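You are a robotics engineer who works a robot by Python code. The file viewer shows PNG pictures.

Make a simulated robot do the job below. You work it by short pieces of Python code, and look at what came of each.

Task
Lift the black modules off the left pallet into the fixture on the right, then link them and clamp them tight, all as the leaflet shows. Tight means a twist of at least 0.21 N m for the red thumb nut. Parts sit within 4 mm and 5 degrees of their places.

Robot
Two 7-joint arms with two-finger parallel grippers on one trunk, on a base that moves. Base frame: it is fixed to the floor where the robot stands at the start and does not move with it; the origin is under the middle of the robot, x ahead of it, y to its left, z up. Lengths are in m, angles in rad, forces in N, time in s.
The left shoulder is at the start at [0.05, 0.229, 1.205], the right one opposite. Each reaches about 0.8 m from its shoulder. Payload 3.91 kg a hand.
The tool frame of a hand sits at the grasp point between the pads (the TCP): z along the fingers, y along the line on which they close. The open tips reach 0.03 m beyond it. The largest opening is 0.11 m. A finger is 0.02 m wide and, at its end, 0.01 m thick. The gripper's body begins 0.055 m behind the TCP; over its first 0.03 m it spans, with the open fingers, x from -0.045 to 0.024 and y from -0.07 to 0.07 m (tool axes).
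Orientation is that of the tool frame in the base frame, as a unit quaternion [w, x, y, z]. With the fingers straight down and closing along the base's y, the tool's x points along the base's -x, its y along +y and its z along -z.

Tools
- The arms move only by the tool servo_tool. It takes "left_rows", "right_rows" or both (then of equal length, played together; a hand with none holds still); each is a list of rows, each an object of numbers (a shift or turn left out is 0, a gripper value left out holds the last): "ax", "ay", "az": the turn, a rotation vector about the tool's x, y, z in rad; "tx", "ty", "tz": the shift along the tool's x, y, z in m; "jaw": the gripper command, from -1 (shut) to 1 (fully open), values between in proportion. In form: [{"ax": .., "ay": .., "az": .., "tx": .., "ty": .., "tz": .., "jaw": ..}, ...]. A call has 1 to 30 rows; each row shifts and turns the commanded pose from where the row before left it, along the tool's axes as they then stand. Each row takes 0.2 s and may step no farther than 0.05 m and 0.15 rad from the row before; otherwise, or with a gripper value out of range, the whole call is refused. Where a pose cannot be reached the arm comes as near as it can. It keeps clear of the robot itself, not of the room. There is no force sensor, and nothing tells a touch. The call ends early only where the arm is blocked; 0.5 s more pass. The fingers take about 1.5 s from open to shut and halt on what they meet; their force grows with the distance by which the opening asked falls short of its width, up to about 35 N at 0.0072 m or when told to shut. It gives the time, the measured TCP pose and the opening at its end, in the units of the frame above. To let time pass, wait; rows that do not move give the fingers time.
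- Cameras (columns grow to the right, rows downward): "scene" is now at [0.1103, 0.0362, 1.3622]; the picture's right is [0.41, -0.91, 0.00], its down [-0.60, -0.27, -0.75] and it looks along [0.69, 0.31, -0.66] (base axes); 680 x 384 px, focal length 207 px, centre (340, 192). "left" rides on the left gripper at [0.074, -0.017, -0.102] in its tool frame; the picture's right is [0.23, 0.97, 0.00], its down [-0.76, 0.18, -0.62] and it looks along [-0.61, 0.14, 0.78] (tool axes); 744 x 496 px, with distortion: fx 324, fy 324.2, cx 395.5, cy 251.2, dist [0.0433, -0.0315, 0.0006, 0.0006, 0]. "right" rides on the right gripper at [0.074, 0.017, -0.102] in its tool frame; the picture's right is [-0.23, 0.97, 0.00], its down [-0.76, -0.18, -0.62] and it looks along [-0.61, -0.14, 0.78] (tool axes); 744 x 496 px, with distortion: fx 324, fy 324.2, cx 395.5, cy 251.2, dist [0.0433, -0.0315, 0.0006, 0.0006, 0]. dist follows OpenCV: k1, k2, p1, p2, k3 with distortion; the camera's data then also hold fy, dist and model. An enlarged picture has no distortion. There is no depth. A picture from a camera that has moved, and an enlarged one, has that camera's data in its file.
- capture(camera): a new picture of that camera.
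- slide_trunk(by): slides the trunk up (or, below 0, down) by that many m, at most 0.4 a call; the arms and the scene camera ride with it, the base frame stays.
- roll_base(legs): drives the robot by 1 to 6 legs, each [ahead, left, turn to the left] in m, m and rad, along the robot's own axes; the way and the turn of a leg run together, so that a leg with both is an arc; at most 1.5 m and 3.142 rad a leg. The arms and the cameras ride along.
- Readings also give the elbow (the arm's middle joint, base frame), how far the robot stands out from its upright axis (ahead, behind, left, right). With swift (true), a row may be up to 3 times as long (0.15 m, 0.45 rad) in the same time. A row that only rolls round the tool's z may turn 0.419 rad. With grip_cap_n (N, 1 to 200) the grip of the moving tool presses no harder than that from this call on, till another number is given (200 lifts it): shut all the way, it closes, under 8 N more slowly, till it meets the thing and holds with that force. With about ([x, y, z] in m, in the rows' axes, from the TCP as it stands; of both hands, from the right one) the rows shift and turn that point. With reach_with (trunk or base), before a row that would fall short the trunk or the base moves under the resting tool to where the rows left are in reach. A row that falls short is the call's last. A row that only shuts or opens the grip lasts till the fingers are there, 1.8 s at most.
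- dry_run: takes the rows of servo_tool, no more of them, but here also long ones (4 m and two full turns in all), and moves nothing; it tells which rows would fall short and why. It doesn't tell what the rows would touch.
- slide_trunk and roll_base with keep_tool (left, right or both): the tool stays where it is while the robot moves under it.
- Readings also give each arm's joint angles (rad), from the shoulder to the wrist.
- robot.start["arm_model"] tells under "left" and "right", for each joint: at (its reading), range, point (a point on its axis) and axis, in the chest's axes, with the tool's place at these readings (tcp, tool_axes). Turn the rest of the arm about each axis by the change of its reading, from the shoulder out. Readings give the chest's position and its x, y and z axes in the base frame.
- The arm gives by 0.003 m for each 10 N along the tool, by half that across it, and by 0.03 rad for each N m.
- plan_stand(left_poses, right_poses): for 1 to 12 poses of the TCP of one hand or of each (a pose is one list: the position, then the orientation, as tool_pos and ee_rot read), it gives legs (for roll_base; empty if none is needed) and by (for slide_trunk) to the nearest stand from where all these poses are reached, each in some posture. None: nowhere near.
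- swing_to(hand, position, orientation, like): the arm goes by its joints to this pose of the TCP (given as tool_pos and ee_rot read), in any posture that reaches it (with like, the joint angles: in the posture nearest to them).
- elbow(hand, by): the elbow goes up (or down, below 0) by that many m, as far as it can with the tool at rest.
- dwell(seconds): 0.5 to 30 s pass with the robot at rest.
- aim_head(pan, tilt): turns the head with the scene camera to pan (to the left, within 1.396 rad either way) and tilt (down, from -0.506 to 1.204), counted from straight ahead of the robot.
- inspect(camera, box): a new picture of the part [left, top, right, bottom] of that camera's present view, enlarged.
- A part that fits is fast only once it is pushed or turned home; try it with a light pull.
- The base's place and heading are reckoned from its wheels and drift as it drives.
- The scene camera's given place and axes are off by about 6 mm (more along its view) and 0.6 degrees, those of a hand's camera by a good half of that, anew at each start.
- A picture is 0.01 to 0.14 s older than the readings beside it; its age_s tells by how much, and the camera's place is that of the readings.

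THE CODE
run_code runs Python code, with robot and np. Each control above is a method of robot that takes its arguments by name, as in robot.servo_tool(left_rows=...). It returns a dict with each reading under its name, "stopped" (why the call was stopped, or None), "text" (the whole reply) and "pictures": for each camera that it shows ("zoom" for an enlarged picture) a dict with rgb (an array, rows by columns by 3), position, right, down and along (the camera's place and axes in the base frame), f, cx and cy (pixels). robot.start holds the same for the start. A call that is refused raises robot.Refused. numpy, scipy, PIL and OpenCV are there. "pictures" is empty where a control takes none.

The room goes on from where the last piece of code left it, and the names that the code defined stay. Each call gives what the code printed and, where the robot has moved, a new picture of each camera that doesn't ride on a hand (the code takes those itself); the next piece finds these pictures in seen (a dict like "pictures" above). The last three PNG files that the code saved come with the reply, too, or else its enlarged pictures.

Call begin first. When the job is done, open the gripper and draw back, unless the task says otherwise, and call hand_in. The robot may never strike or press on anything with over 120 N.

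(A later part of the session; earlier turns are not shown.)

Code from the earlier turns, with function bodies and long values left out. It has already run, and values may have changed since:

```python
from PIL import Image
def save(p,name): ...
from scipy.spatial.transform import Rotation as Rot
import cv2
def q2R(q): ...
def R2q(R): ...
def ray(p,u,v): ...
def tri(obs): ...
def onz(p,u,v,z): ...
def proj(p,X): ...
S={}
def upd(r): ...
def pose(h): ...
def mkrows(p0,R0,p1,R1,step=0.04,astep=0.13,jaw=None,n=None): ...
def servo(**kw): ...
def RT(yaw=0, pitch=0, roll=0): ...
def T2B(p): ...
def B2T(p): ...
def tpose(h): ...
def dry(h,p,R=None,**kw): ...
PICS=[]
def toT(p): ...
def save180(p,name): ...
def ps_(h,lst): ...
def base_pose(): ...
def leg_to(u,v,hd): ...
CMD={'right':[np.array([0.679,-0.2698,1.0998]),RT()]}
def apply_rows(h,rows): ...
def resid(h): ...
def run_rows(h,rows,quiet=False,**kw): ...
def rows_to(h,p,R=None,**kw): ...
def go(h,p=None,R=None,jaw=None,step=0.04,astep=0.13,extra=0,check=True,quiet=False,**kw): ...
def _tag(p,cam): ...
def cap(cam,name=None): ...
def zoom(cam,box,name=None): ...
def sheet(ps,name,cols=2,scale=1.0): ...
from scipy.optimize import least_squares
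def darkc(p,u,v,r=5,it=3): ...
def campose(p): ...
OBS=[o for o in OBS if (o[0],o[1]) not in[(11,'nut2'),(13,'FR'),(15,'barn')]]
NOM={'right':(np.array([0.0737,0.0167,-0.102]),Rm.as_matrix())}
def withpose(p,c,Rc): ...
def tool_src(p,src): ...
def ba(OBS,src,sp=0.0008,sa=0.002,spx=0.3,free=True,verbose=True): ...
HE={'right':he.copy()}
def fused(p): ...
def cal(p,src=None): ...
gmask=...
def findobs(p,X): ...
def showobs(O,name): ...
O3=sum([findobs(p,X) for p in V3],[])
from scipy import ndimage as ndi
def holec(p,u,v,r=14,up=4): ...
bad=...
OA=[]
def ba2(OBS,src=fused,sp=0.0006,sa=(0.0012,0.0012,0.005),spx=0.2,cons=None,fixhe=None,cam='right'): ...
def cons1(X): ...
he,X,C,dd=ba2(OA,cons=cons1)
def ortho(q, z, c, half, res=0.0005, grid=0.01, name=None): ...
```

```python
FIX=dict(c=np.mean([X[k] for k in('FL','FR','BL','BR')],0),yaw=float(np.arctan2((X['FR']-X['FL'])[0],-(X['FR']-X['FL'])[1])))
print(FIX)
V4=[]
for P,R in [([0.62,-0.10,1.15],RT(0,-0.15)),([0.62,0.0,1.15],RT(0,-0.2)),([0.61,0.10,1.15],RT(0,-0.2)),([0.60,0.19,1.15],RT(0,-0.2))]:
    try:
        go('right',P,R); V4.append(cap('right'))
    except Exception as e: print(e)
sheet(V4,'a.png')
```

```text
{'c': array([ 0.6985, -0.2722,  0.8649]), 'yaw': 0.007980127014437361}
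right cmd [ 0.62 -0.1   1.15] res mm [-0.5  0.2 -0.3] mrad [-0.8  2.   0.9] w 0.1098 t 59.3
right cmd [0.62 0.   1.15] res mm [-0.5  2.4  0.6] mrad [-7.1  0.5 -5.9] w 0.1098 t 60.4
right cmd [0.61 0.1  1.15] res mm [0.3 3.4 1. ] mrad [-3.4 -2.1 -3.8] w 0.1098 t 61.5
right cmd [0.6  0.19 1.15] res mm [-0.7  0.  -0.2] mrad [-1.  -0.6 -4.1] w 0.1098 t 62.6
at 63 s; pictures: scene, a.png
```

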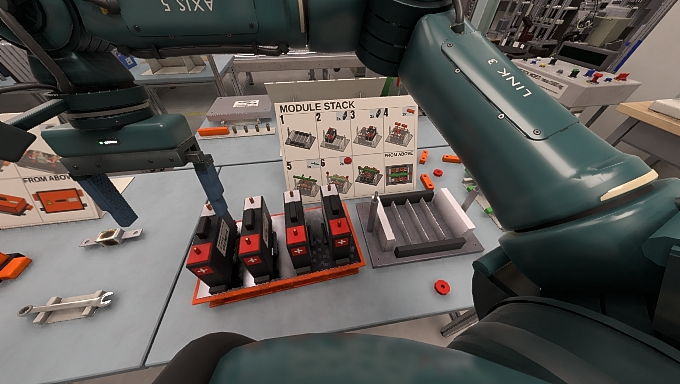

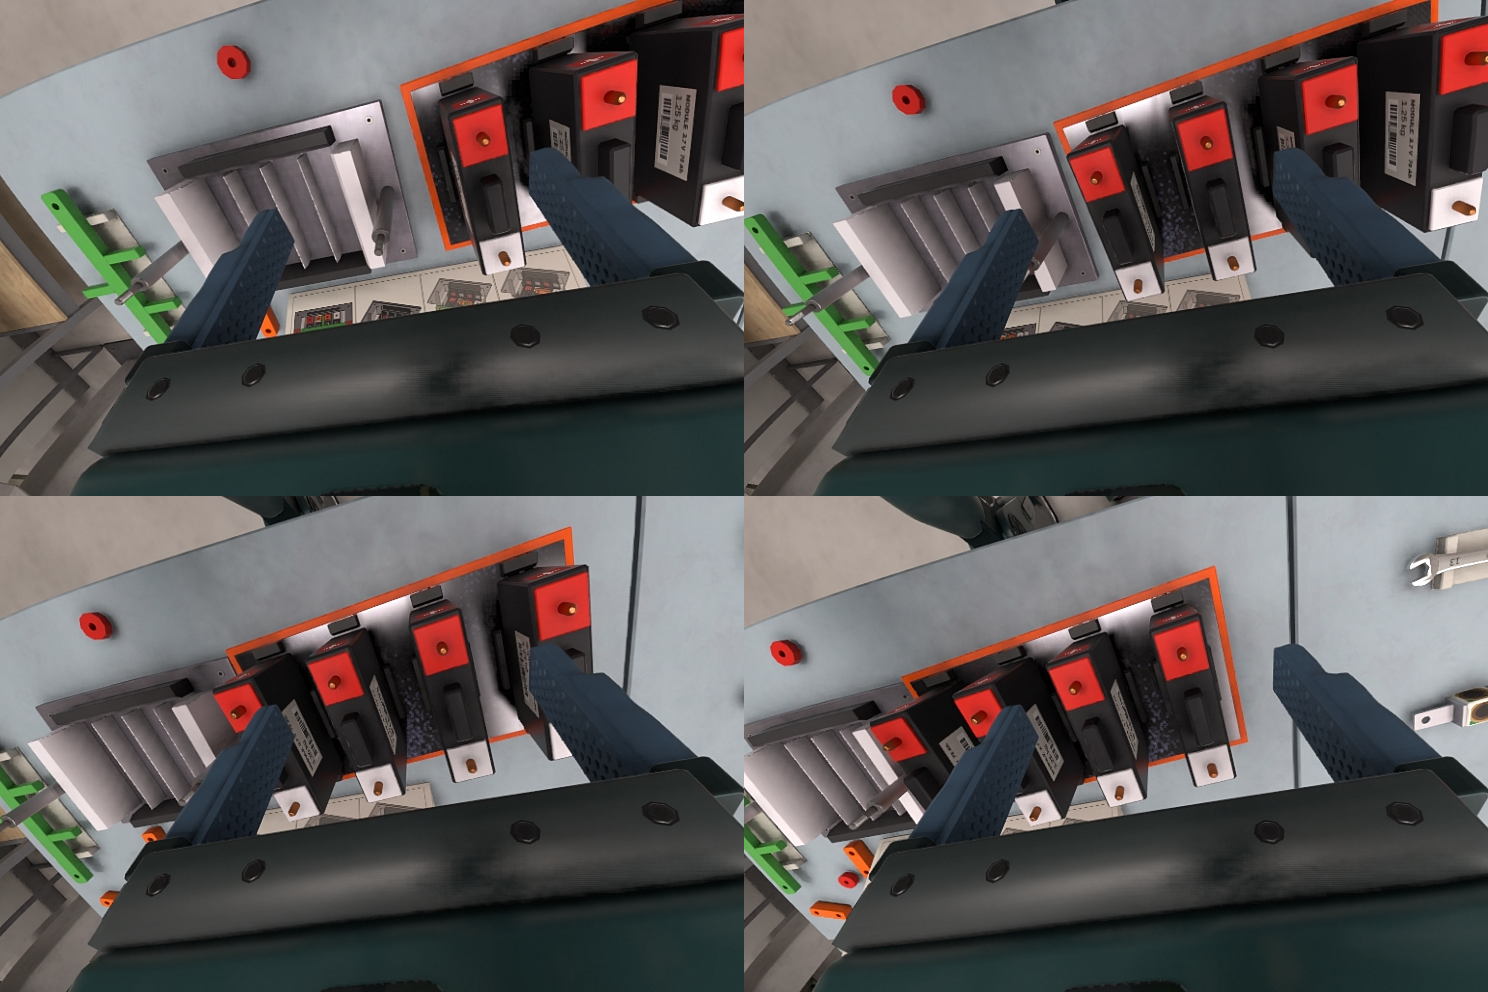

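```python
Q=[cal(p) for p in V4]; print([p['id'] for p in V4])
print('A',tri([(Q[0],483,141),(Q[1],350,180),(Q[2],233,218),(Q[3],143,249)]))
print('B',tri([(Q[0],622,100),(Q[1],464,144),(Q[2],335,189),(Q[3],229,223)]))
print('C',tri([(Q[1],596,102),(Q[2],444,154),(Q[3],328,195)]))
print('D',tri([(Q[2],574,113),(Q[3],440,161)]))
def crop(p,u,v,r=30,k=6):
    M=np.array([[k,0,k*r-k*u],[0,k,k*r-k*v]],float); t=cv2.warpAffine(np.ascontiguousarray(p['rgb']),M,(2*k*r,2*k*r),flags=cv2.INTER_CUBIC)
    for a in range(int(np.ceil((u-r)/10))*10,int(u+r),10):
        x=int(k*(a-u+r)); cv2.line(t,(x,0),(x,6),(0,255,0),1); cv2.putText(t,str(a),(x-10,18),0,0.35,(0,255,0),1)
    for a in range(int(np.ceil((v-r)/10))*10,int(v+r),10):
        y=int(k*(a-v+r)); cv2.line(t,(0,y),(6,y),(0,255,0),1); cv2.putText(t,str(a),(8,y+4),0,0.35,(0,255,0),1)
    return t
p=zoom('right',[370,90,550,310],'a.png')
```

```text
[27, 28, 29, 30]
A (array([ 0.6229, -0.0446,  1.0214]), [0.0005, 0.0008, 0.0003, 0.0003])
B (array([0.6157, 0.0429, 1.0243]), [0.0006, 0.0008, 0.0023, 0.0016])
C (array([0.6084, 0.128 , 1.0259]), [0.0012, 0.0012, 0.001])
D (array([0.6011, 0.2138, 1.0295]), [0.0004, 0.0004])
pic 31 right zoom a.png
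at 63 s; pictures: a.png
```

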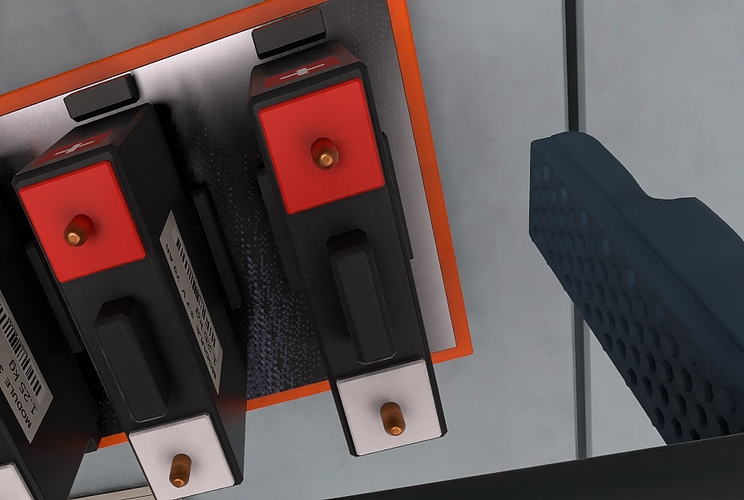

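```python
V5=[]
go('right',[0.66,0.15,1.16],RT(-1.57,0)); V5.append(cap('right'))
go('right',[0.66,0.03,1.16],RT(-1.57,0)); V5.append(cap('right'))
for P,R in [([0.71,0.12,1.16],RT(-3.0,-0.1)),([0.71,0.03,1.16],RT(-3.05,-0.1)),([0.72,-0.05,1.16],RT(-3.05,-0.1))]:
    try:
        go('right',P,R); V5.append(cap('right'))
    except Exception as e: print(e)
sheet(V5,'a.png'); print([p['id'] for p in V5])
```

```text
right cmd [0.66 0.15 1.16] res mm [ 0.4 -0.5 -2.4] mrad [ 0.  -0.  -6.1] w 0.1098 t 65.7
right cmd [0.66 0.03 1.16] res mm [-3.6 -0.7  0.2] mrad [ 3.8 -2.3 -3.3] w 0.1098 t 66.8
right cmd [0.71 0.12 1.16] res mm [ 0.5 -0.1 -1.9] mrad [-2.4  0.2 -5.3] w 0.1098 t 69.6
right cmd [0.71 0.03 1.16] res mm [ 2.7  0.2 -0.3] mrad [ 1.  -3.9  1.6] w 0.1098 t 70.8
right cmd [ 0.72 -0.05  1.16] res mm [-1.4 -2.9 -1.1] mrad [ 3.3 -2.2  1.8] w 0.1098 t 71.9
[32, 33, 34, 35, 36]
at 72 s; pictures: scene, a.png
```

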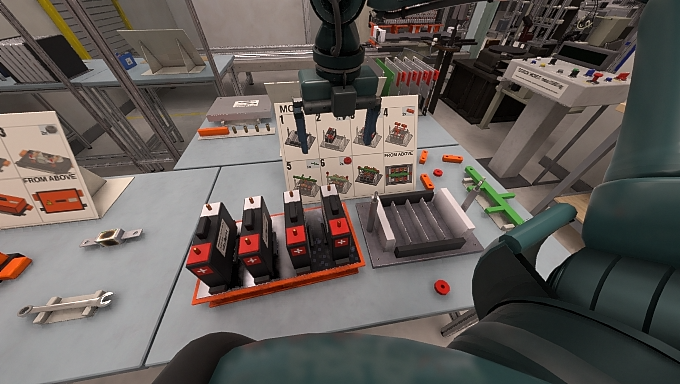

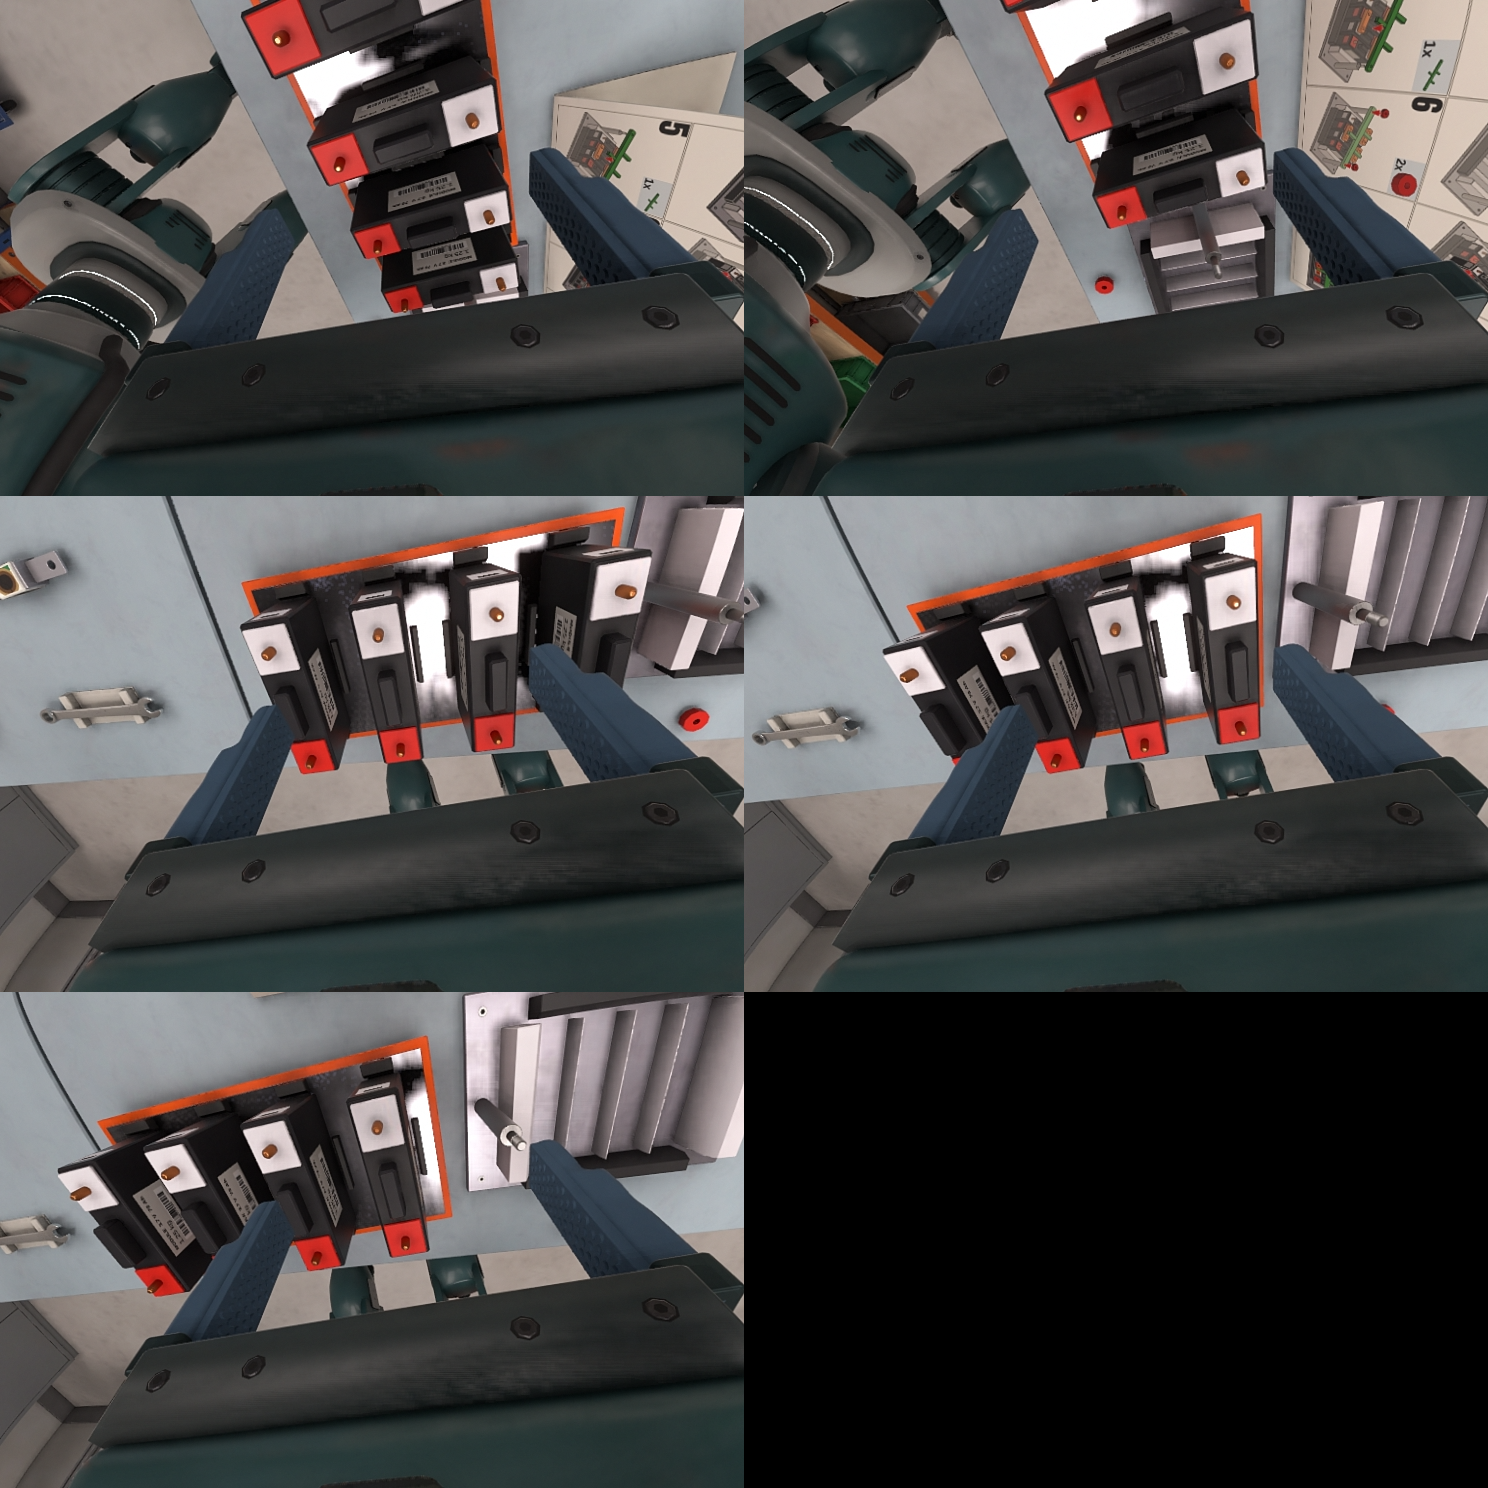

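```python
def padc(q,c,z,kind,half=0.03,res=0.00025,show=None):
    im=ortho(q,z,c,half,res=res,grid=0).astype(int)
    r,g,b=im[...,0],im[...,1],im[...,2]
    m=((r>110)&(r>2.6*g)&(g<b+22)) if kind=='r' else ((im.min(2)>105)&(r>=b-2))
    m=ndi.binary_opening(m,iterations=3)
    L,n=ndi.label(m)
    if n==0: return None
    N=im.shape[0]; yy,xx=np.mgrid[:N,:N]; cen=(yy-N/2)**2+(xx-N/2)**2<(0.015/res)**2
    k=np.argmax(ndi.sum(cen,L,range(1,n+1)))+1
    pts=np.stack(np.nonzero(L==k)[::-1],1).astype(np.float32)
    (x,y),(w,h),a=cv2.minAreaRect(pts)
    if show is not None:
        t=im.astype(np.uint8).copy(); cv2.polylines(t,[cv2.boxPoints(((x,y),(w,h),a)).astype(np.int32)],True,(0,255,0),1); cv2.putText(t,f"{q['id']} {w*res*1e3:.1f} {h*res*1e3:.1f}",(2,12),0,0.45,(0,255,255),1); show.append(t)
    return np.array([c[0]+half-(y+.5)*res,c[1]+half-(x+.5)*res,z]),sorted((w*res,h*res)),a
guess={}
for k,n in enumerate('ABCD'):
    f=np.array([0.6229-0.0072*k,-0.0446+0.086*k]); guess[n+'r']=f; guess[n+'w']=f+0.102*np.array([np.cos(0.083),np.sin(0.083)])
tiles=[];PO=[]
for p in V4+V5:
    q=cal(p)
    for n,c in guess.items():
        cs=proj(q,[[c[0]+a,c[1]+b,1.004] for a in(-.022,.022) for b in(-.02,.02)])
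        if any(not(1<u<743 and 1<v<495) or cv2.pointPolygonTest(gmask,(float(u),float(v)),True)>0 for u,v in cs): continue
        r=padc(q,c,1.004,n[1],show=tiles)
        if r: PO.append((p['id'],n,r)); cv2.putText(tiles[-1],n,(2,30),0,0.5,(0,255,255),1)
sheet(tiles,'a.png',cols=9,scale=0.7)
for i,n,r in PO: print(i,n,r[0],np.round(np.array(r[1])*1e3,1),round(r[2],1))
```

```text
27 Ar [ 0.6234 -0.0435  1.004 ] [35.2 37.1] 84.9
27 Aw [ 0.732  -0.0361  1.004 ] [44.8 59.8] 90.0
27 Br [0.6161 0.0441 1.004 ] [35.6 37.4] 85.0
28 Ar [ 0.6235 -0.0443  1.004 ] [35.2 37.1] 85.0
28 Aw [ 0.7334 -0.0295  1.004 ] [45.2 46.1] 85.7
28 Br [0.616  0.0431 1.004 ] [35.1 37.1] 85.0
28 Bw [0.7248 0.0455 1.004 ] [44.7 51. ] 90.0
28 Cr [0.6088 0.1308 1.004 ] [35.5 37.2] 85.0
28 Dw [0.7077 0.2279 1.004 ] [36.7 38.5] 84.9
29 Br [0.6173 0.041  1.004 ] [35.3 37.2] 85.2
29 Bw [0.7256 0.0499 1.004 ] [43.3 59.8] 90.0
29 Cr [0.6099 0.1286 1.004 ] [35.1 37.4] 85.0
29 Cw [0.7168 0.1379 1.004 ] [35.2 37.8] 85.4
30 Ar [ 0.6258 -0.0498  1.004 ] [35.5 37. ] 85.3
30 Cr [0.6105 0.1255 1.004 ] [35.9 37.5] 84.9
30 Cw [0.7194 0.1287 1.004 ] [41.3 48.6] 85.4
30 Dr [0.6028 0.2136 1.004 ] [35.4 37.5] 85.0
30 Dw [0.7102 0.223  1.004 ] [35.3 38.2] 85.0
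32 Ar [ 0.6217 -0.0496  1.004 ] [36.1 37. ] 85.0
32 Aw [ 0.7269 -0.0431  1.004 ] [42.5 45.8] 90.0
32 Br [0.6141 0.0379 1.004 ] [36.4 37.1] 84.8
32 Bw [0.7206 0.0479 1.004 ] [36.  37.3] 84.9
32 Cr [0.6066 0.1259 1.004 ] [36.2 37.5] 85.1
32 Cw [0.7129 0.1357 1.004 ] [35.5 37.2] 85.0
33 Ar [ 0.6223 -0.0445  1.004 ] [35.  37.4] 84.9
33 Aw [ 0.7287 -0.0357  1.004 ] [36.8 37.3] 85.0
33 Br [0.6147 0.043  1.004 ] [35.2 37.1] 84.8
33 Bw [0.7209 0.0525 1.004 ] [35.1 36.9] 84.9
34 Aw [ 0.731  -0.0382  1.004 ] [39.  46.4] 85.0
34 Br [0.6132 0.0419 1.004 ] [35.2 36.8] 85.3
34 Bw [0.7192 0.0504 1.004 ] [35.3 37.3] 85.3
34 Cr [0.6059 0.1293 1.004 ] [35.4 37.4] 85.3
34 Cw [0.712  0.1378 1.004 ] [35.1 37.4] 85.5
34 Dw [0.7049 0.226  1.004 ] [36.8 37.3] 85.2
35 Ar [ 0.62   -0.0442  1.004 ] [35.3 36.8] 85.3
35 Aw [ 0.726  -0.0352  1.004 ] [35.3 37.3] 85.1
35 Br [0.6125 0.0434 1.004 ] [35.5 37.3] 84.9
35 Bw [0.7186 0.0523 1.004 ] [35.2 37.3] 85.0
35 Cw [0.7111 0.1398 1.004 ] [35.6 37.3] 85.2
35 Dw [0.7034 0.2273 1.004 ] [36.8 38.1] 85.2
36 Ar [ 0.6186 -0.0417  1.004 ] [35.4 37.2] 85.1
36 Aw [ 0.725  -0.0326  1.004 ] [35.1 37.4] 85.1
36 Bw [0.7176 0.055  1.004 ] [35.7 37.3] 85.2
36 Cw [0.7102 0.1425 1.004 ] [36.2 37.3] 85.0
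36 Dw [0.7024 0.2302 1.004 ] [38.1 38.3] 85.7
at 72 s; pictures: a.png
```

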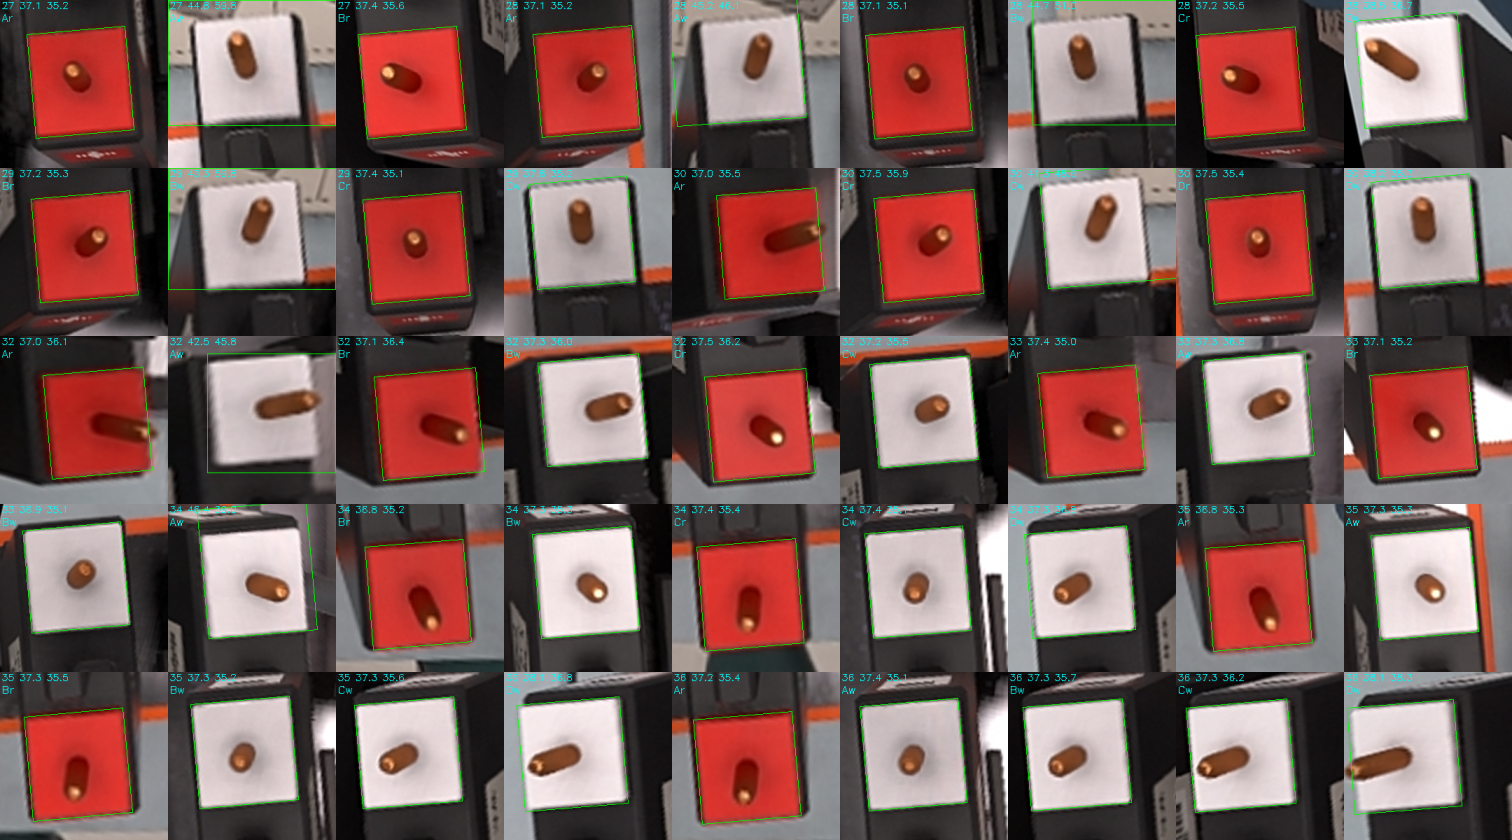

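```python
OP=[]
for i,n,r in PO:
    if r[1][0]<0.0362 and r[1][1]<0.0379:
        u,v=proj(cal(PICS[i]),r[0])[0]; OP.append((i,n,u,v,0.35))
OX=[]
for p in V4+V5: OX+=findobs(p,{k:X[k] for k in('FL','FR','BL','BR','nut1')})
showobs(OX,'a.png')
def cons2(X):
    ks=[k for k in X if len(k)==2 and k[1] in'rw']
    return cons1(X)+[(X[k][2]-X[ks[0]][2])/2e-4 for k in ks[1:]]
he2,X2,C2,dd2=ba2(OA+OP,cons=cons2)
for n in X2: print(n,X2[n])
for i in dd2: print(i,np.round(dd2[i]*1000,1))
```

```text
cost 47.8 n 164 he [-0.9466 -2.0343  3.4758 -6.5304  1.8261  2.6681] sd [0.4412 0.3691 0.9556 0.8771 1.262  1.7561]
Ar [ 0.6228 -0.0428  1.0092]
Aw [ 0.7267 -0.0342  1.0092]
BL [ 0.7859 -0.1397  0.865 ]
BR [ 0.7873 -0.4038  0.865 ]
Br [0.6158 0.0428 1.0091]
Bw [0.7197 0.0515 1.0092]
Cr [0.6087 0.1284 1.0092]
Cw [0.7126 0.137  1.0092]
FL [ 0.6098 -0.1406  0.865 ]
FR [ 0.6112 -0.4048  0.8651]
barn [ 0.6181 -0.5581  0.884 ]
l3f [ 0.8857 -0.3885  0.8692]
l3n [ 0.8396 -0.3862  0.8693]
nut1 [ 0.5236 -0.2663  0.8663]
nut2 [ 0.9056 -0.4501  0.8662]
10 [ 0.4 -0.4  0.1  0.4 -0.7 -0. ]
11 [ 0.3 -0.  -0.3  0.1 -0.9  1.8]
12 [-0.3 -0.1 -0.   0.3  0.2  3.9]
13 [-0.2 -0.8 -0.2  0.3 -0.5 -0.7]
14 [-0.1 -0.1  0.  -0.3  0.   0.2]
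15 [ -0.4   1.1   0.4   2.   -0.  -11.1]
16 [  0.1   0.    0.5  -0.1  -0.1 -13.2]
18 [ 0.3 -1.   0.1 -0.9  0.8  3. ]
19 [-0.1 -0.4 -0.8 -0.9 -0.1  3.2]
20 [-0.3  0.  -0.   0.6 -0.4 -3.2]
21 [ 0.3  0.6  0.1 -0.5  0.6  5.7]
22 [-0.2  1.3 -0.4  0.3  0.8  4.4]
23 [-0.5 -0.3 -0.1  0.5  0.4 -1.2]
24 [ 0.1  0.3  1.   0.4  0.4 -0.6]
25 [ 0.5 -0.4 -0.2  0.2 -0.5  1.4]
26 [ 0.1  0.2 -0.3 -1.1 -0.5  6.1]
27 [ 0.2  1.   0.3 -0.7 -0.1 -1.5]
28 [ 0.3 -0.   0.2  0.1 -0.1 -0.3]
29 [-0.3 -0.2 -0.4  0.2  0.4  0.4]
30 [-0.3  0.6 -0.3 -0.5  0.2  1.9]
32 [ 0.2 -0.  -0.3 -0.2  0.3  2. ]
33 [-0.5 -1.1  0.2  0.3 -0.6  2.3]
34 [-0.4  0.   0.3  0.  -0.4 -3.7]
35 [ 0.2  0.1  0.2  0.   0.  -0. ]
36 [ 0.6 -0.5 -0.2 -0.3  0.4 -0.2]
at 72 s; pictures: a.png
```

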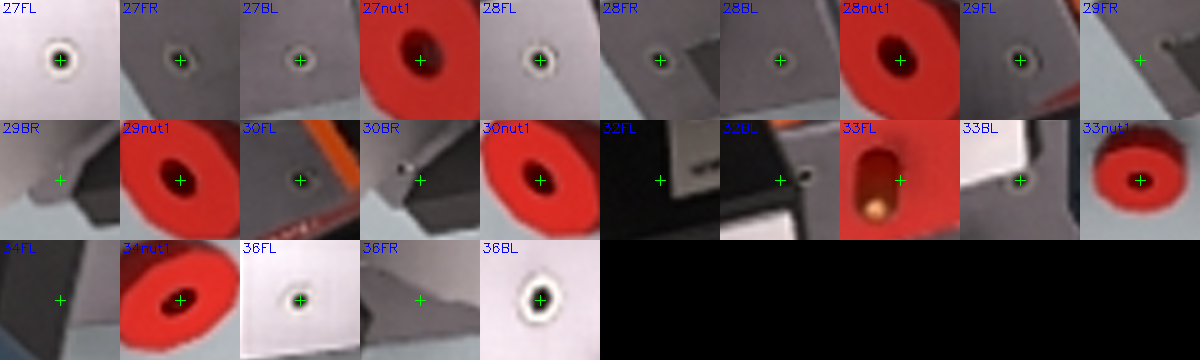

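```python
good=[(27,'FL'),(27,'FR'),(27,'BL'),(27,'nut1'),(28,'FL'),(28,'FR'),(28,'BL'),(28,'nut1'),(29,'FL'),(29,'nut1'),(30,'nut1'),(33,'BL'),(33,'nut1'),(34,'nut1'),(36,'FL'),(36,'BL')]
OX2=[]
for o in OX:
    if o[:2] in good:
        if o[1]=='nut1': OX2.append((o[0],o[1],*holec(PICS[o[0]],o[2],o[3],r=10)))
        else: OX2.append(o)
he2,X2,C2,dd2=ba2(OA+OP+OX2,cons=cons2)
for n in X2: print(n,X2[n])
HE['right']=he2.copy(); X=X2; C=C2
FIX=dict(c=np.mean([X[k] for k in('FL','FR','BL','BR')],0),yaw=float(np.arctan2((X['FR']-X['FL'])[0],-(X['FR']-X['FL'])[1]))); print(FIX)
MOD={n:((X[n+'r']+X[n+'w'])/2,np.arctan2(*(X[n+'w']-X[n+'r'])[1::-1])) for n in 'ABC'}
MOD['D']=(2*MOD['C'][0]-MOD['B'][0],MOD['C'][1]); print(MOD)
def bright(im,g=0.55): return (255*(im/255.)**g).astype(np.uint8)
def mframe(c,yaw): 
    R=Rot.from_euler('z',yaw).as_matrix(); return lambda P: np.atleast_2d(P)@R.T+c
def box(x,y,z0,z1):
    E=[]
    for z in(z0,z1): E+= [[(-x,-y,z),(x,-y,z)],[(x,-y,z),(x,y,z)],[(x,y,z),(-x,y,z)],[(-x,y,z),(-x,-y,z)]]
    for a in(-x,x):
        for b in(-y,y): E.append([(a,b,z0),(a,b,z1)])
    return np.array(E)
def draw(q,segs,im=None,col=(0,255,0)):
    if im is None: im=np.ascontiguousarray(q['rgb']).copy()
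    for s in segs:
        pts=proj(q,np.linspace(s[0],s[1],6)); cv2.polylines(im,[np.round(pts*16).astype(np.int32)],False,col,1,cv2.LINE_AA,4)
    return im
z=zoom('right',[200,60,440,280]); q=cal(z,src=C[36]['tool'])
im=bright(z['rgb'])
for n in 'AB':
    F=mframe(*MOD[n])
    im=draw(q,[F(s) for s in box(0.0735,0.0205,-0.124,-0.002)],im); im=draw(q,[F(s) for s in box(0.025,0.007,-0.002,0.018)],im,(255,0,255))
Image.fromarray(im).save('a.png'); Image.fromarray(bright(z['rgb'])).save('b.png')
```

```text
cost 65.0 n 196 he [-1.307  -1.7034  3.3846 -5.6549  0.3617  4.2334] sd [0.3073 0.2584 0.8556 0.7007 0.8861 1.1108]
Ar [ 0.6226 -0.0428  1.0092]
Aw [ 0.7265 -0.0345  1.0092]
BL [ 0.7861 -0.1399  0.8651]
BR [ 0.7871 -0.4039  0.865 ]
Br [0.6158 0.0428 1.0092]
Bw [0.7197 0.0512 1.0093]
Cr [0.609  0.1284 1.0093]
Cw [0.7129 0.1368 1.0093]
FL [ 0.6102 -0.1405  0.8651]
FR [ 0.6111 -0.4046  0.865 ]
barn [ 0.6177 -0.5578  0.8839]
l3f [ 0.8855 -0.3888  0.8691]
l3n [ 0.8395 -0.3864  0.8692]
nut1 [ 0.5238 -0.266   0.8662]
nut2 [ 0.9052 -0.4504  0.8661]
{'c': array([ 0.6986, -0.2722,  0.865 ]), 'yaw': 0.00365732956813611}
{'A': (array([ 0.6745, -0.0386,  1.0092]), np.float64(0.08063681831459078)), 'B': (array([0.6678, 0.047 , 1.0092]), np.float64(0.08051872335477388)), 'C': (array([0.6609, 0.1326, 1.0093]), np.float64(0.0800275583553991)), 'D': (array([0.6541, 0.2182, 1.0094]), np.float64(0.0800275583553991))}
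at 72 s; pictures: a.png, b.png
```

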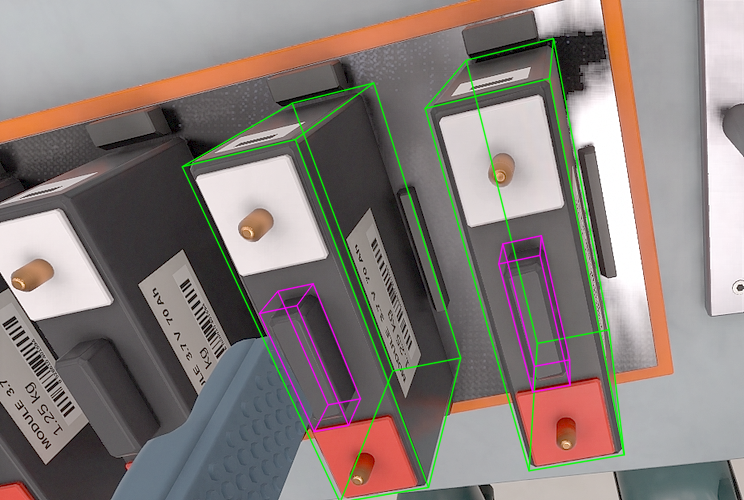

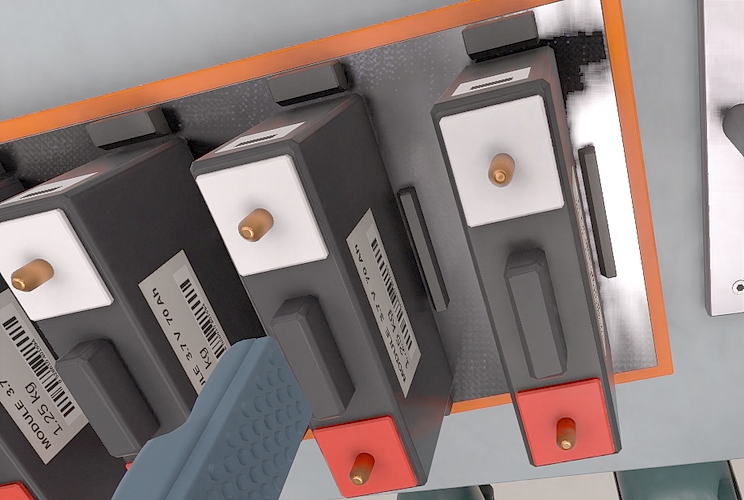

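```python
print('pallet FR',tri([(C[27],401,85),(C[28],310,123),(C[29],226,154),(C[30],158,181),(q,673,372)]))
print('pallet BR',tri([(C[27],445,250),(C[35],517,18),(C[36],428,45)]))
print('tip A w',tri([(C[27],505,263),(C[28],394,291),(q,500,177),(C[35],492,108)]))
print('table corner',tri([(C[24],103,93),(C[25],176,118)]))
ims=[]
for i in(27,28,35,36):
    ims.append(bright(ortho(C[i],1.026,MOD['A'][0] if i in(27,36) else MOD['B'][0],(0.04,0.03),res=0.00016,grid=0.01),0.5))
sheet(ims,'a.png',cols=4)
ims=[]
for i in(32,33):
    ims.append(bright(ortho(C[i],1.026,MOD['B'][0],(0.04,0.04),res=0.00016,grid=0.01),0.5))
sheet(ims,'b.png',cols=4)
```

```text
pallet FR (array([ 0.5828, -0.0962,  0.9047]), [0.0008, 0.0005, 0.0002, 0.0003, 0.0012])
pallet BR (array([ 0.7739, -0.0822,  0.905 ]), [0.0002, 0.0005, 0.0007])
tip A w (array([ 0.7262, -0.0348,  1.0244]), [0.001, 0.001, 0.0005, 0.0001])
table corner (array([ 0.4755, -0.6689,  0.8285]), [0.0015, 0.0015])
at 72 s; pictures: a.png, b.png
```

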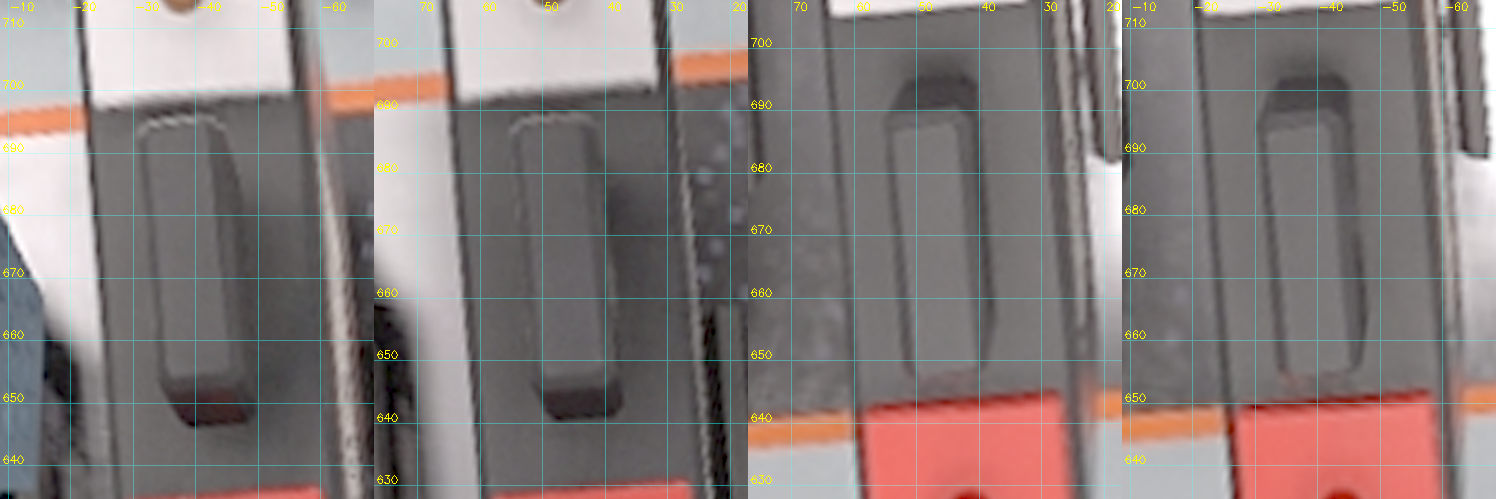

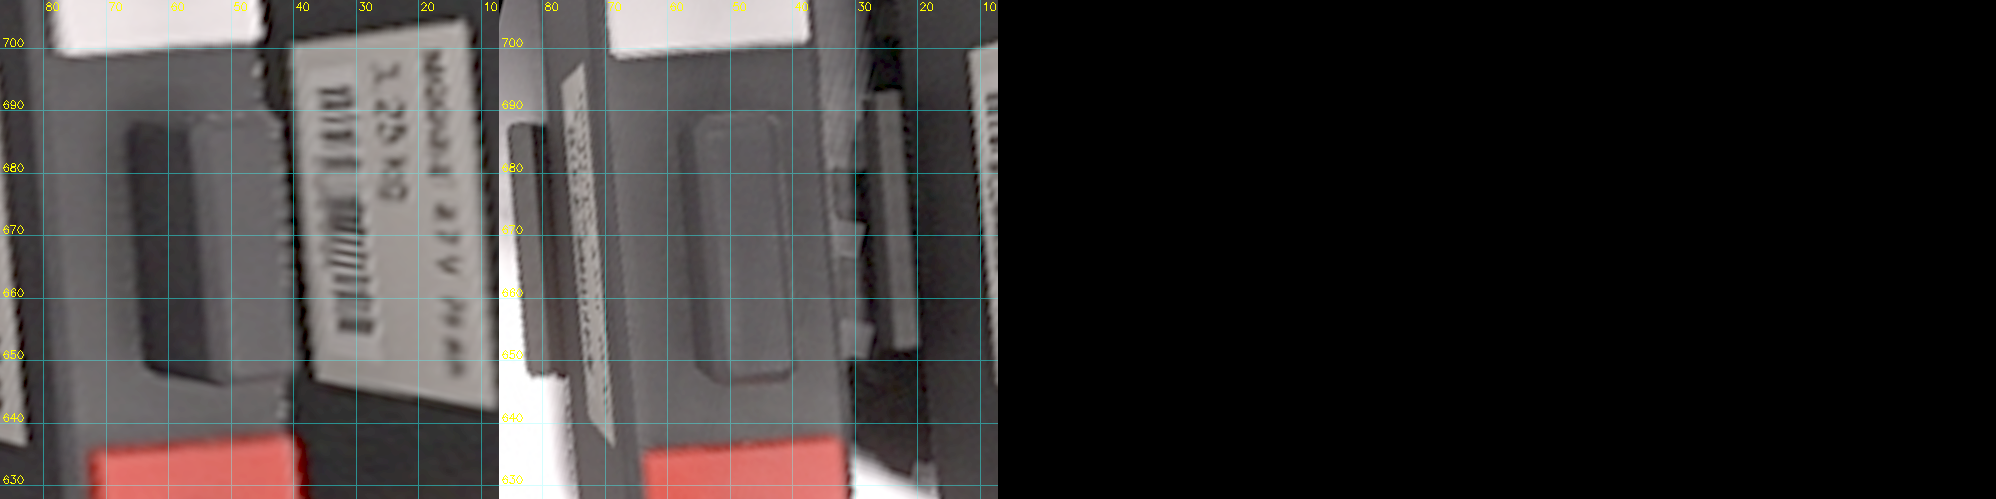

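```python
def J(w): return float(np.clip(w/0.055-1,-1,1))
c,yw=MOD['A']
go('right',[c[0],c[1],1.10],RT(yw-np.pi),jaw=J(0.036))
go('right',[c[0],c[1],1.062],None,step=0.02,extra=2)
def fingers(tool,w):
    tp,tR=tool;E=[]
    for s in(-1,1):
        y0,y1=s*w/2,s*(w/2+0.01)
        E+=[[(-.01,y0,.03),(.01,y0,.03)],[(.01,y0,.03),(.01,y1,.03)],[(.01,y0,.03),(.01,y0,-.02)],[(-.01,y0,.03),(-.01,y0,-.02)]]
    return [np.array(e)@tR.T+tp for e in E]
p=cap('right','b.png')
z=zoom('right',[300,60,540,300]); q=cal(z)
im=draw(q,fingers(q['tool'],S['right_grip_width']),bright(z['rgb']))
F=mframe(*MOD['A']); im=draw(q,[F(s) for s in box(0.022,0.007,-0.002,0.017)],im,(255,0,255))
Image.fromarray(im).save('a.png')
```

```text
right cmd [ 0.6745 -0.0386  1.1   ] res mm [-4.1 -0.6 -1.5] mrad [-5.2  5.  -0.6] w 0.0361 t 73.0
right cmd [ 0.6745 -0.0386  1.062 ] res mm [-2.7  0.7  1.2] mrad [-5.2  5.  -0.6] w 0.0361 t 74.0
pic 38 right b.png
at 74 s; pictures: scene, b.png, a.png
```

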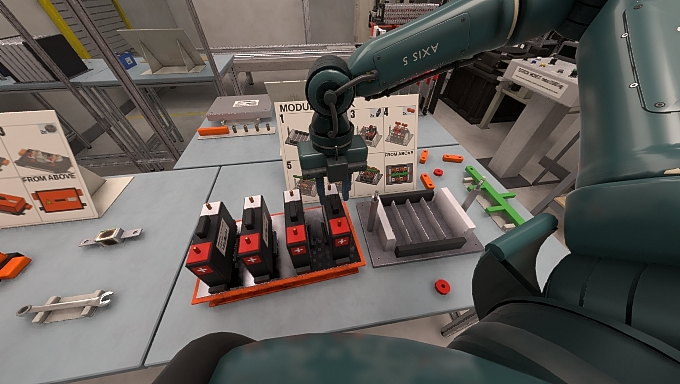

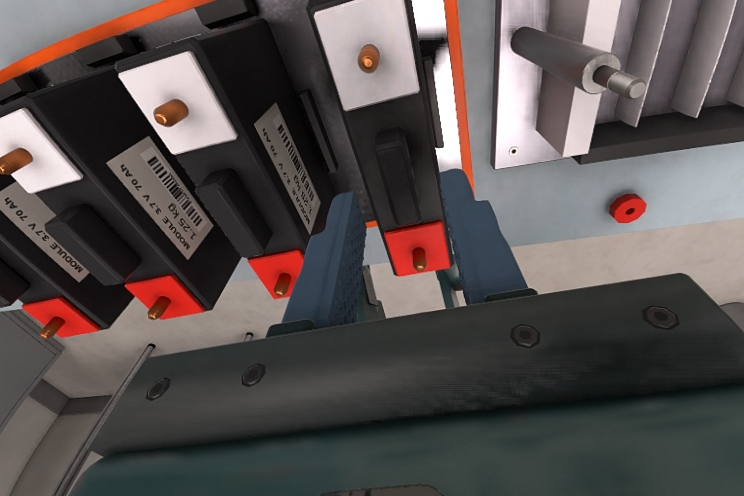

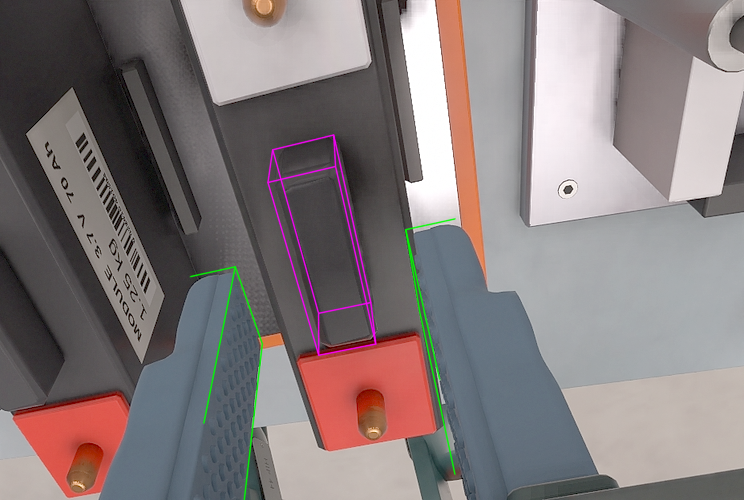

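```python
def localize(obs,p0=None,sp=0.0008,sa=(0.0015,0.0015,0.006),verbose=True):
    # obs: list of (pic,X,u,v,sigma px); all taken at one rest
    p0=p0 or obs[0][0]
    tp0,tR0=fused(p0)
    def tool(d): return tp0+d[:3],tR0@Rot.from_rotvec(d[3:]).as_matrix()
    def f(d):
        T=tool(d)
        return np.concatenate([(proj(cal(o[0],src=T),o[1])[0]-np.array(o[2:4]))/o[4] for o in obs]+[d[:3]/sp,d[3:]/np.array(sa)])
    s=least_squares(f,np.zeros(6),x_scale=1e-3,loss='soft_l1',f_scale=2.0)
    T=tool(s.x)
    if verbose:
        print('loc',T[0],'vs cmd mm',np.round((T[0]-p0['cmd'][0])*1e3,1),'mrad',np.round(Rot.from_matrix(T[1]@p0['cmd'][1].T).as_rotvec()*1e3,1),'n',len(obs),'res',np.round(np.abs(f(s.x)[:-6]).reshape(-1,2).max(1),1))
    return T
def inview(q,P,mask=None,m=2):
    return all(m<u<q['rgb'].shape[1]-m and m<v<q['rgb'].shape[0]-m and (mask is None or cv2.pointPolygonTest(mask,(float(u),float(v)),True)<0) for u,v in proj(q,P))
def padobs(p,P,kind,tiles=None):
    q=cal(p); 
    if not inview(q,[[P[0]+a,P[1]+b,P[2]] for a in(-.02,.02) for b in(-.019,.019)]): return []
    r=padc(q,P,P[2],kind,show=tiles)
    if r is None or not(0.0325<r[1][0]<0.0355 and 0.0345<r[1][1]<0.0375): return []
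    u,v=proj(q,r[0])[0]; return [(p,P,u,v,0.4)]
def holeobs(p,names,tol=5):
    out=[];q=cal(p)
    for n in names:
        u,v=proj(q,X[n])[0]
        if not inview(q,X[n],m=8): continue
        if n in('FL','FR','BL','BR'):
            g=p['rgb'].astype(np.float32).max(2); g=cv2.GaussianBlur(g,(0,0),1.0)-cv2.GaussianBlur(g,(0,0),2.5)
            x0,y0=int(round(u)),int(round(v)); w=g[y0-tol:y0+tol+1,x0-tol:x0+tol+1]; iy,ix=np.unravel_index(w.argmin(),w.shape)
            if w.min()>-6: continue
            c=darkc(p,x0-tol+ix,y0-tol+iy,3)
        else: c=holec(p,u,v,r=11)
        if c is not None: out.append((p,X[n],c[0],c[1],0.25))
    return out
tiles=[]
ob=holeobs(p,['FL','nut1'])+sum([padobs(p,X[n],n[1],tiles) for n in('Ar','Bw','Cw','Cr')],[])
T=localize(ob); sheet(tiles,'a.png',cols=4)
```

```text
loc [ 0.6729 -0.0384  1.063 ] vs cmd mm [-1.7  0.2  1. ] mrad [-4.8  4.4 -3.1] n 4 res [0.5 0.4 0.9 0.2]
at 74 s; pictures: a.png
```

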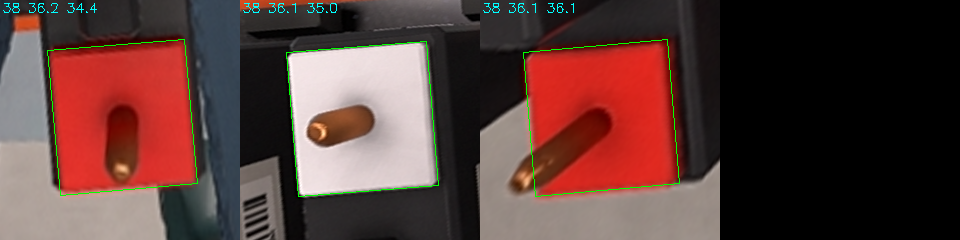

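```python
go('right',[c[0]+0.0015,c[1],1.0395],None,step=0.008,extra=1)
p=cap('right')
tiles=[]
ob=holeobs(p,['FL','nut1'])+sum([padobs(p,X[n],n[1],tiles) for n in('Ar','Bw','Cw','Br')],[])
T=localize(ob)
run_rows('right',[dict(jaw=-1),{},{}])
p=cap('right','a.png')
```

```text
right cmd [ 0.676  -0.0386  1.0395] res mm [-0.  -1.6  0.6] mrad [-5.2  5.  -0.6] w 0.0361 t 75.1
loc [ 0.6766 -0.0399  1.0403] vs cmd mm [ 0.5 -1.3  0.8] mrad [-5.7  3.7 -3.8] n 4 res [0.4 0.4 0.8 0. ]
right cmd [ 0.676  -0.0386  1.0395] res mm [-1.2 -0.8  0.7] mrad [-1.6  2.3  1.3] w 0.0138 t 76.2
pic 41 right a.png
at 76 s; pictures: scene, a.png
```

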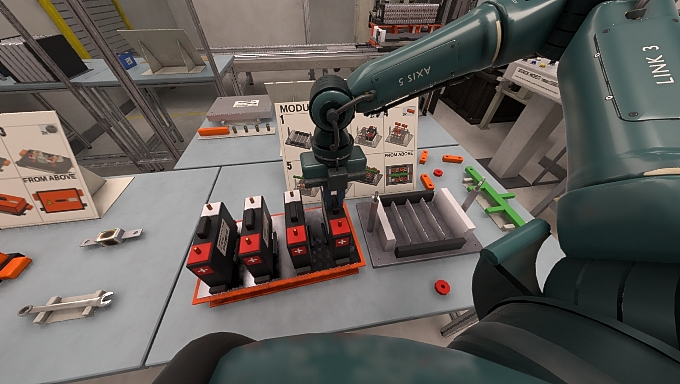

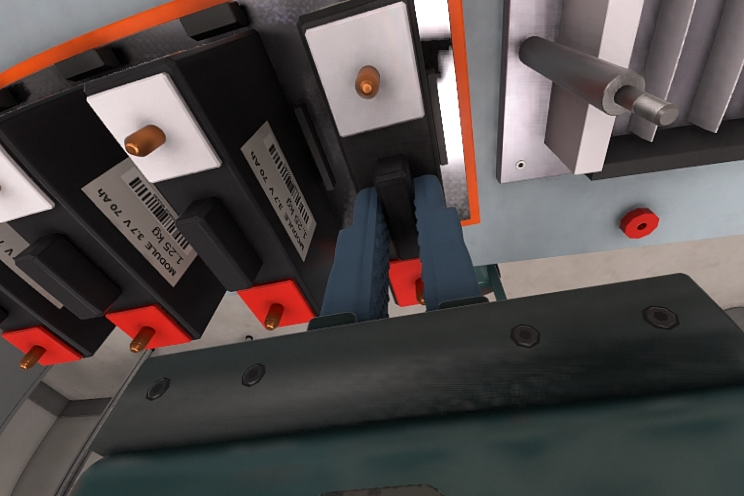

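```python
pG=p
ob=holeobs(p,['FL','nut1'])+sum([padobs(p,X[n],n[1]) for n in('Bw','Cw','Br')],[])
TG=localize(ob)
print(padc(cal(pG,src=TG),X['Aw'],X['Aw'][2],'w'),X['Aw'])
go('right',CMD['right'][0]+[0,0,0.03],step=0.008)
p=cap('right','a.png')
print(padc(dict(cal(pG,src=TG),rgb=p['rgb']),X['Aw'],X['Aw'][2],'w'))
```

```text
loc [ 0.6763 -0.0391  1.0409] vs cmd mm [ 0.2 -0.4  1.4] mrad [-2.   3.  -4.2] n 4 res [0.7 0.6 0.2 0.8]
(array([ 0.7265, -0.0355,  1.0092]), [0.034379207611083984, 0.03597066116333008], 85.60128784179688) [ 0.7265 -0.0345  1.0092]
right cmd [ 0.676  -0.0386  1.0695] res mm [1.3 0.5 1.2] mrad [ 0. -0. -3.] w 0.0138 t 78.0
pic 42 right a.png
(array([ 0.7265, -0.0355,  1.0092]), [0.03437896728515625, 0.03595067596435547], 85.638427734375)
at 78 s; pictures: scene, a.png
```

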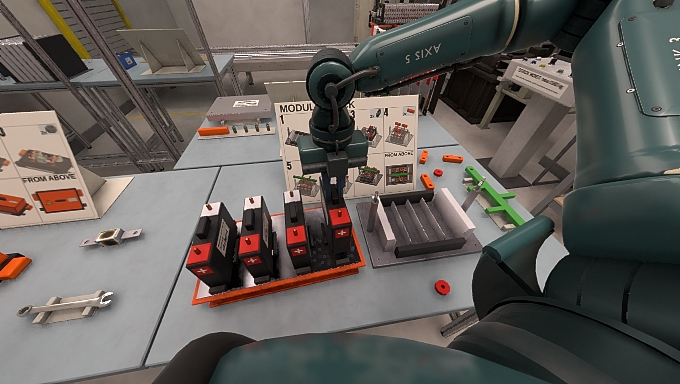

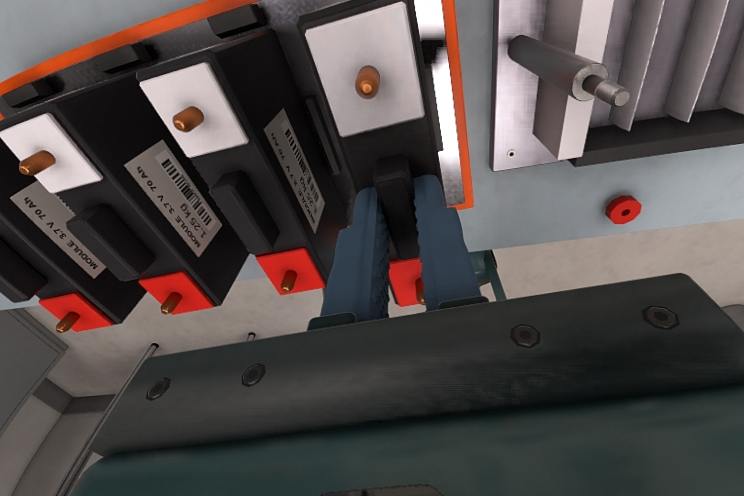

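```python
def inhand(TG,c): return TG[1].T@(np.array(c)-TG[0])
off=inhand(TG,MOD['A'][0]); off[1]=0; print(off)
def slot(k): # 1..4
    return FIX['c']+Rot.from_euler('z',FIX['yaw']).apply([0,0.069-0.046*(k-1),0])
go('right',[CMD['right'][0][0],CMD['right'][0][1],1.18],step=0.02)
s1=slot(1); Rp=RT(FIX['yaw']); P=s1-Rp@off; P[2]=1.18; print(P)
go('right',(CMD['right'][0]+P)/2,RT(-1.53),step=0.02,astep=0.1)
go('right',P,Rp,step=0.02,astep=0.1)
p=cap('right','a.png')
```

```text
[-0.0016  0.      0.0316]
right cmd [ 0.676  -0.0386  1.18  ] res mm [ 0.6 -1.7  0.8] mrad [-2.   0.4 -0.6] w 0.0138 t 79.7
[ 0.6968 -0.2032  1.18  ]
right cmd [ 0.6864 -0.1209  1.18  ] res mm [ 1.  -1.  -0.6] mrad [-2.2  3.3 -1.1] w 0.0138 t 83.4
right cmd [ 0.6968 -0.2032  1.18  ] res mm [-0.8 -1.1 -1.5] mrad [ 0.9  3.9 -0.2] w 0.0138 t 87.0
pic 43 right a.png
at 87 s; pictures: scene, a.png
```

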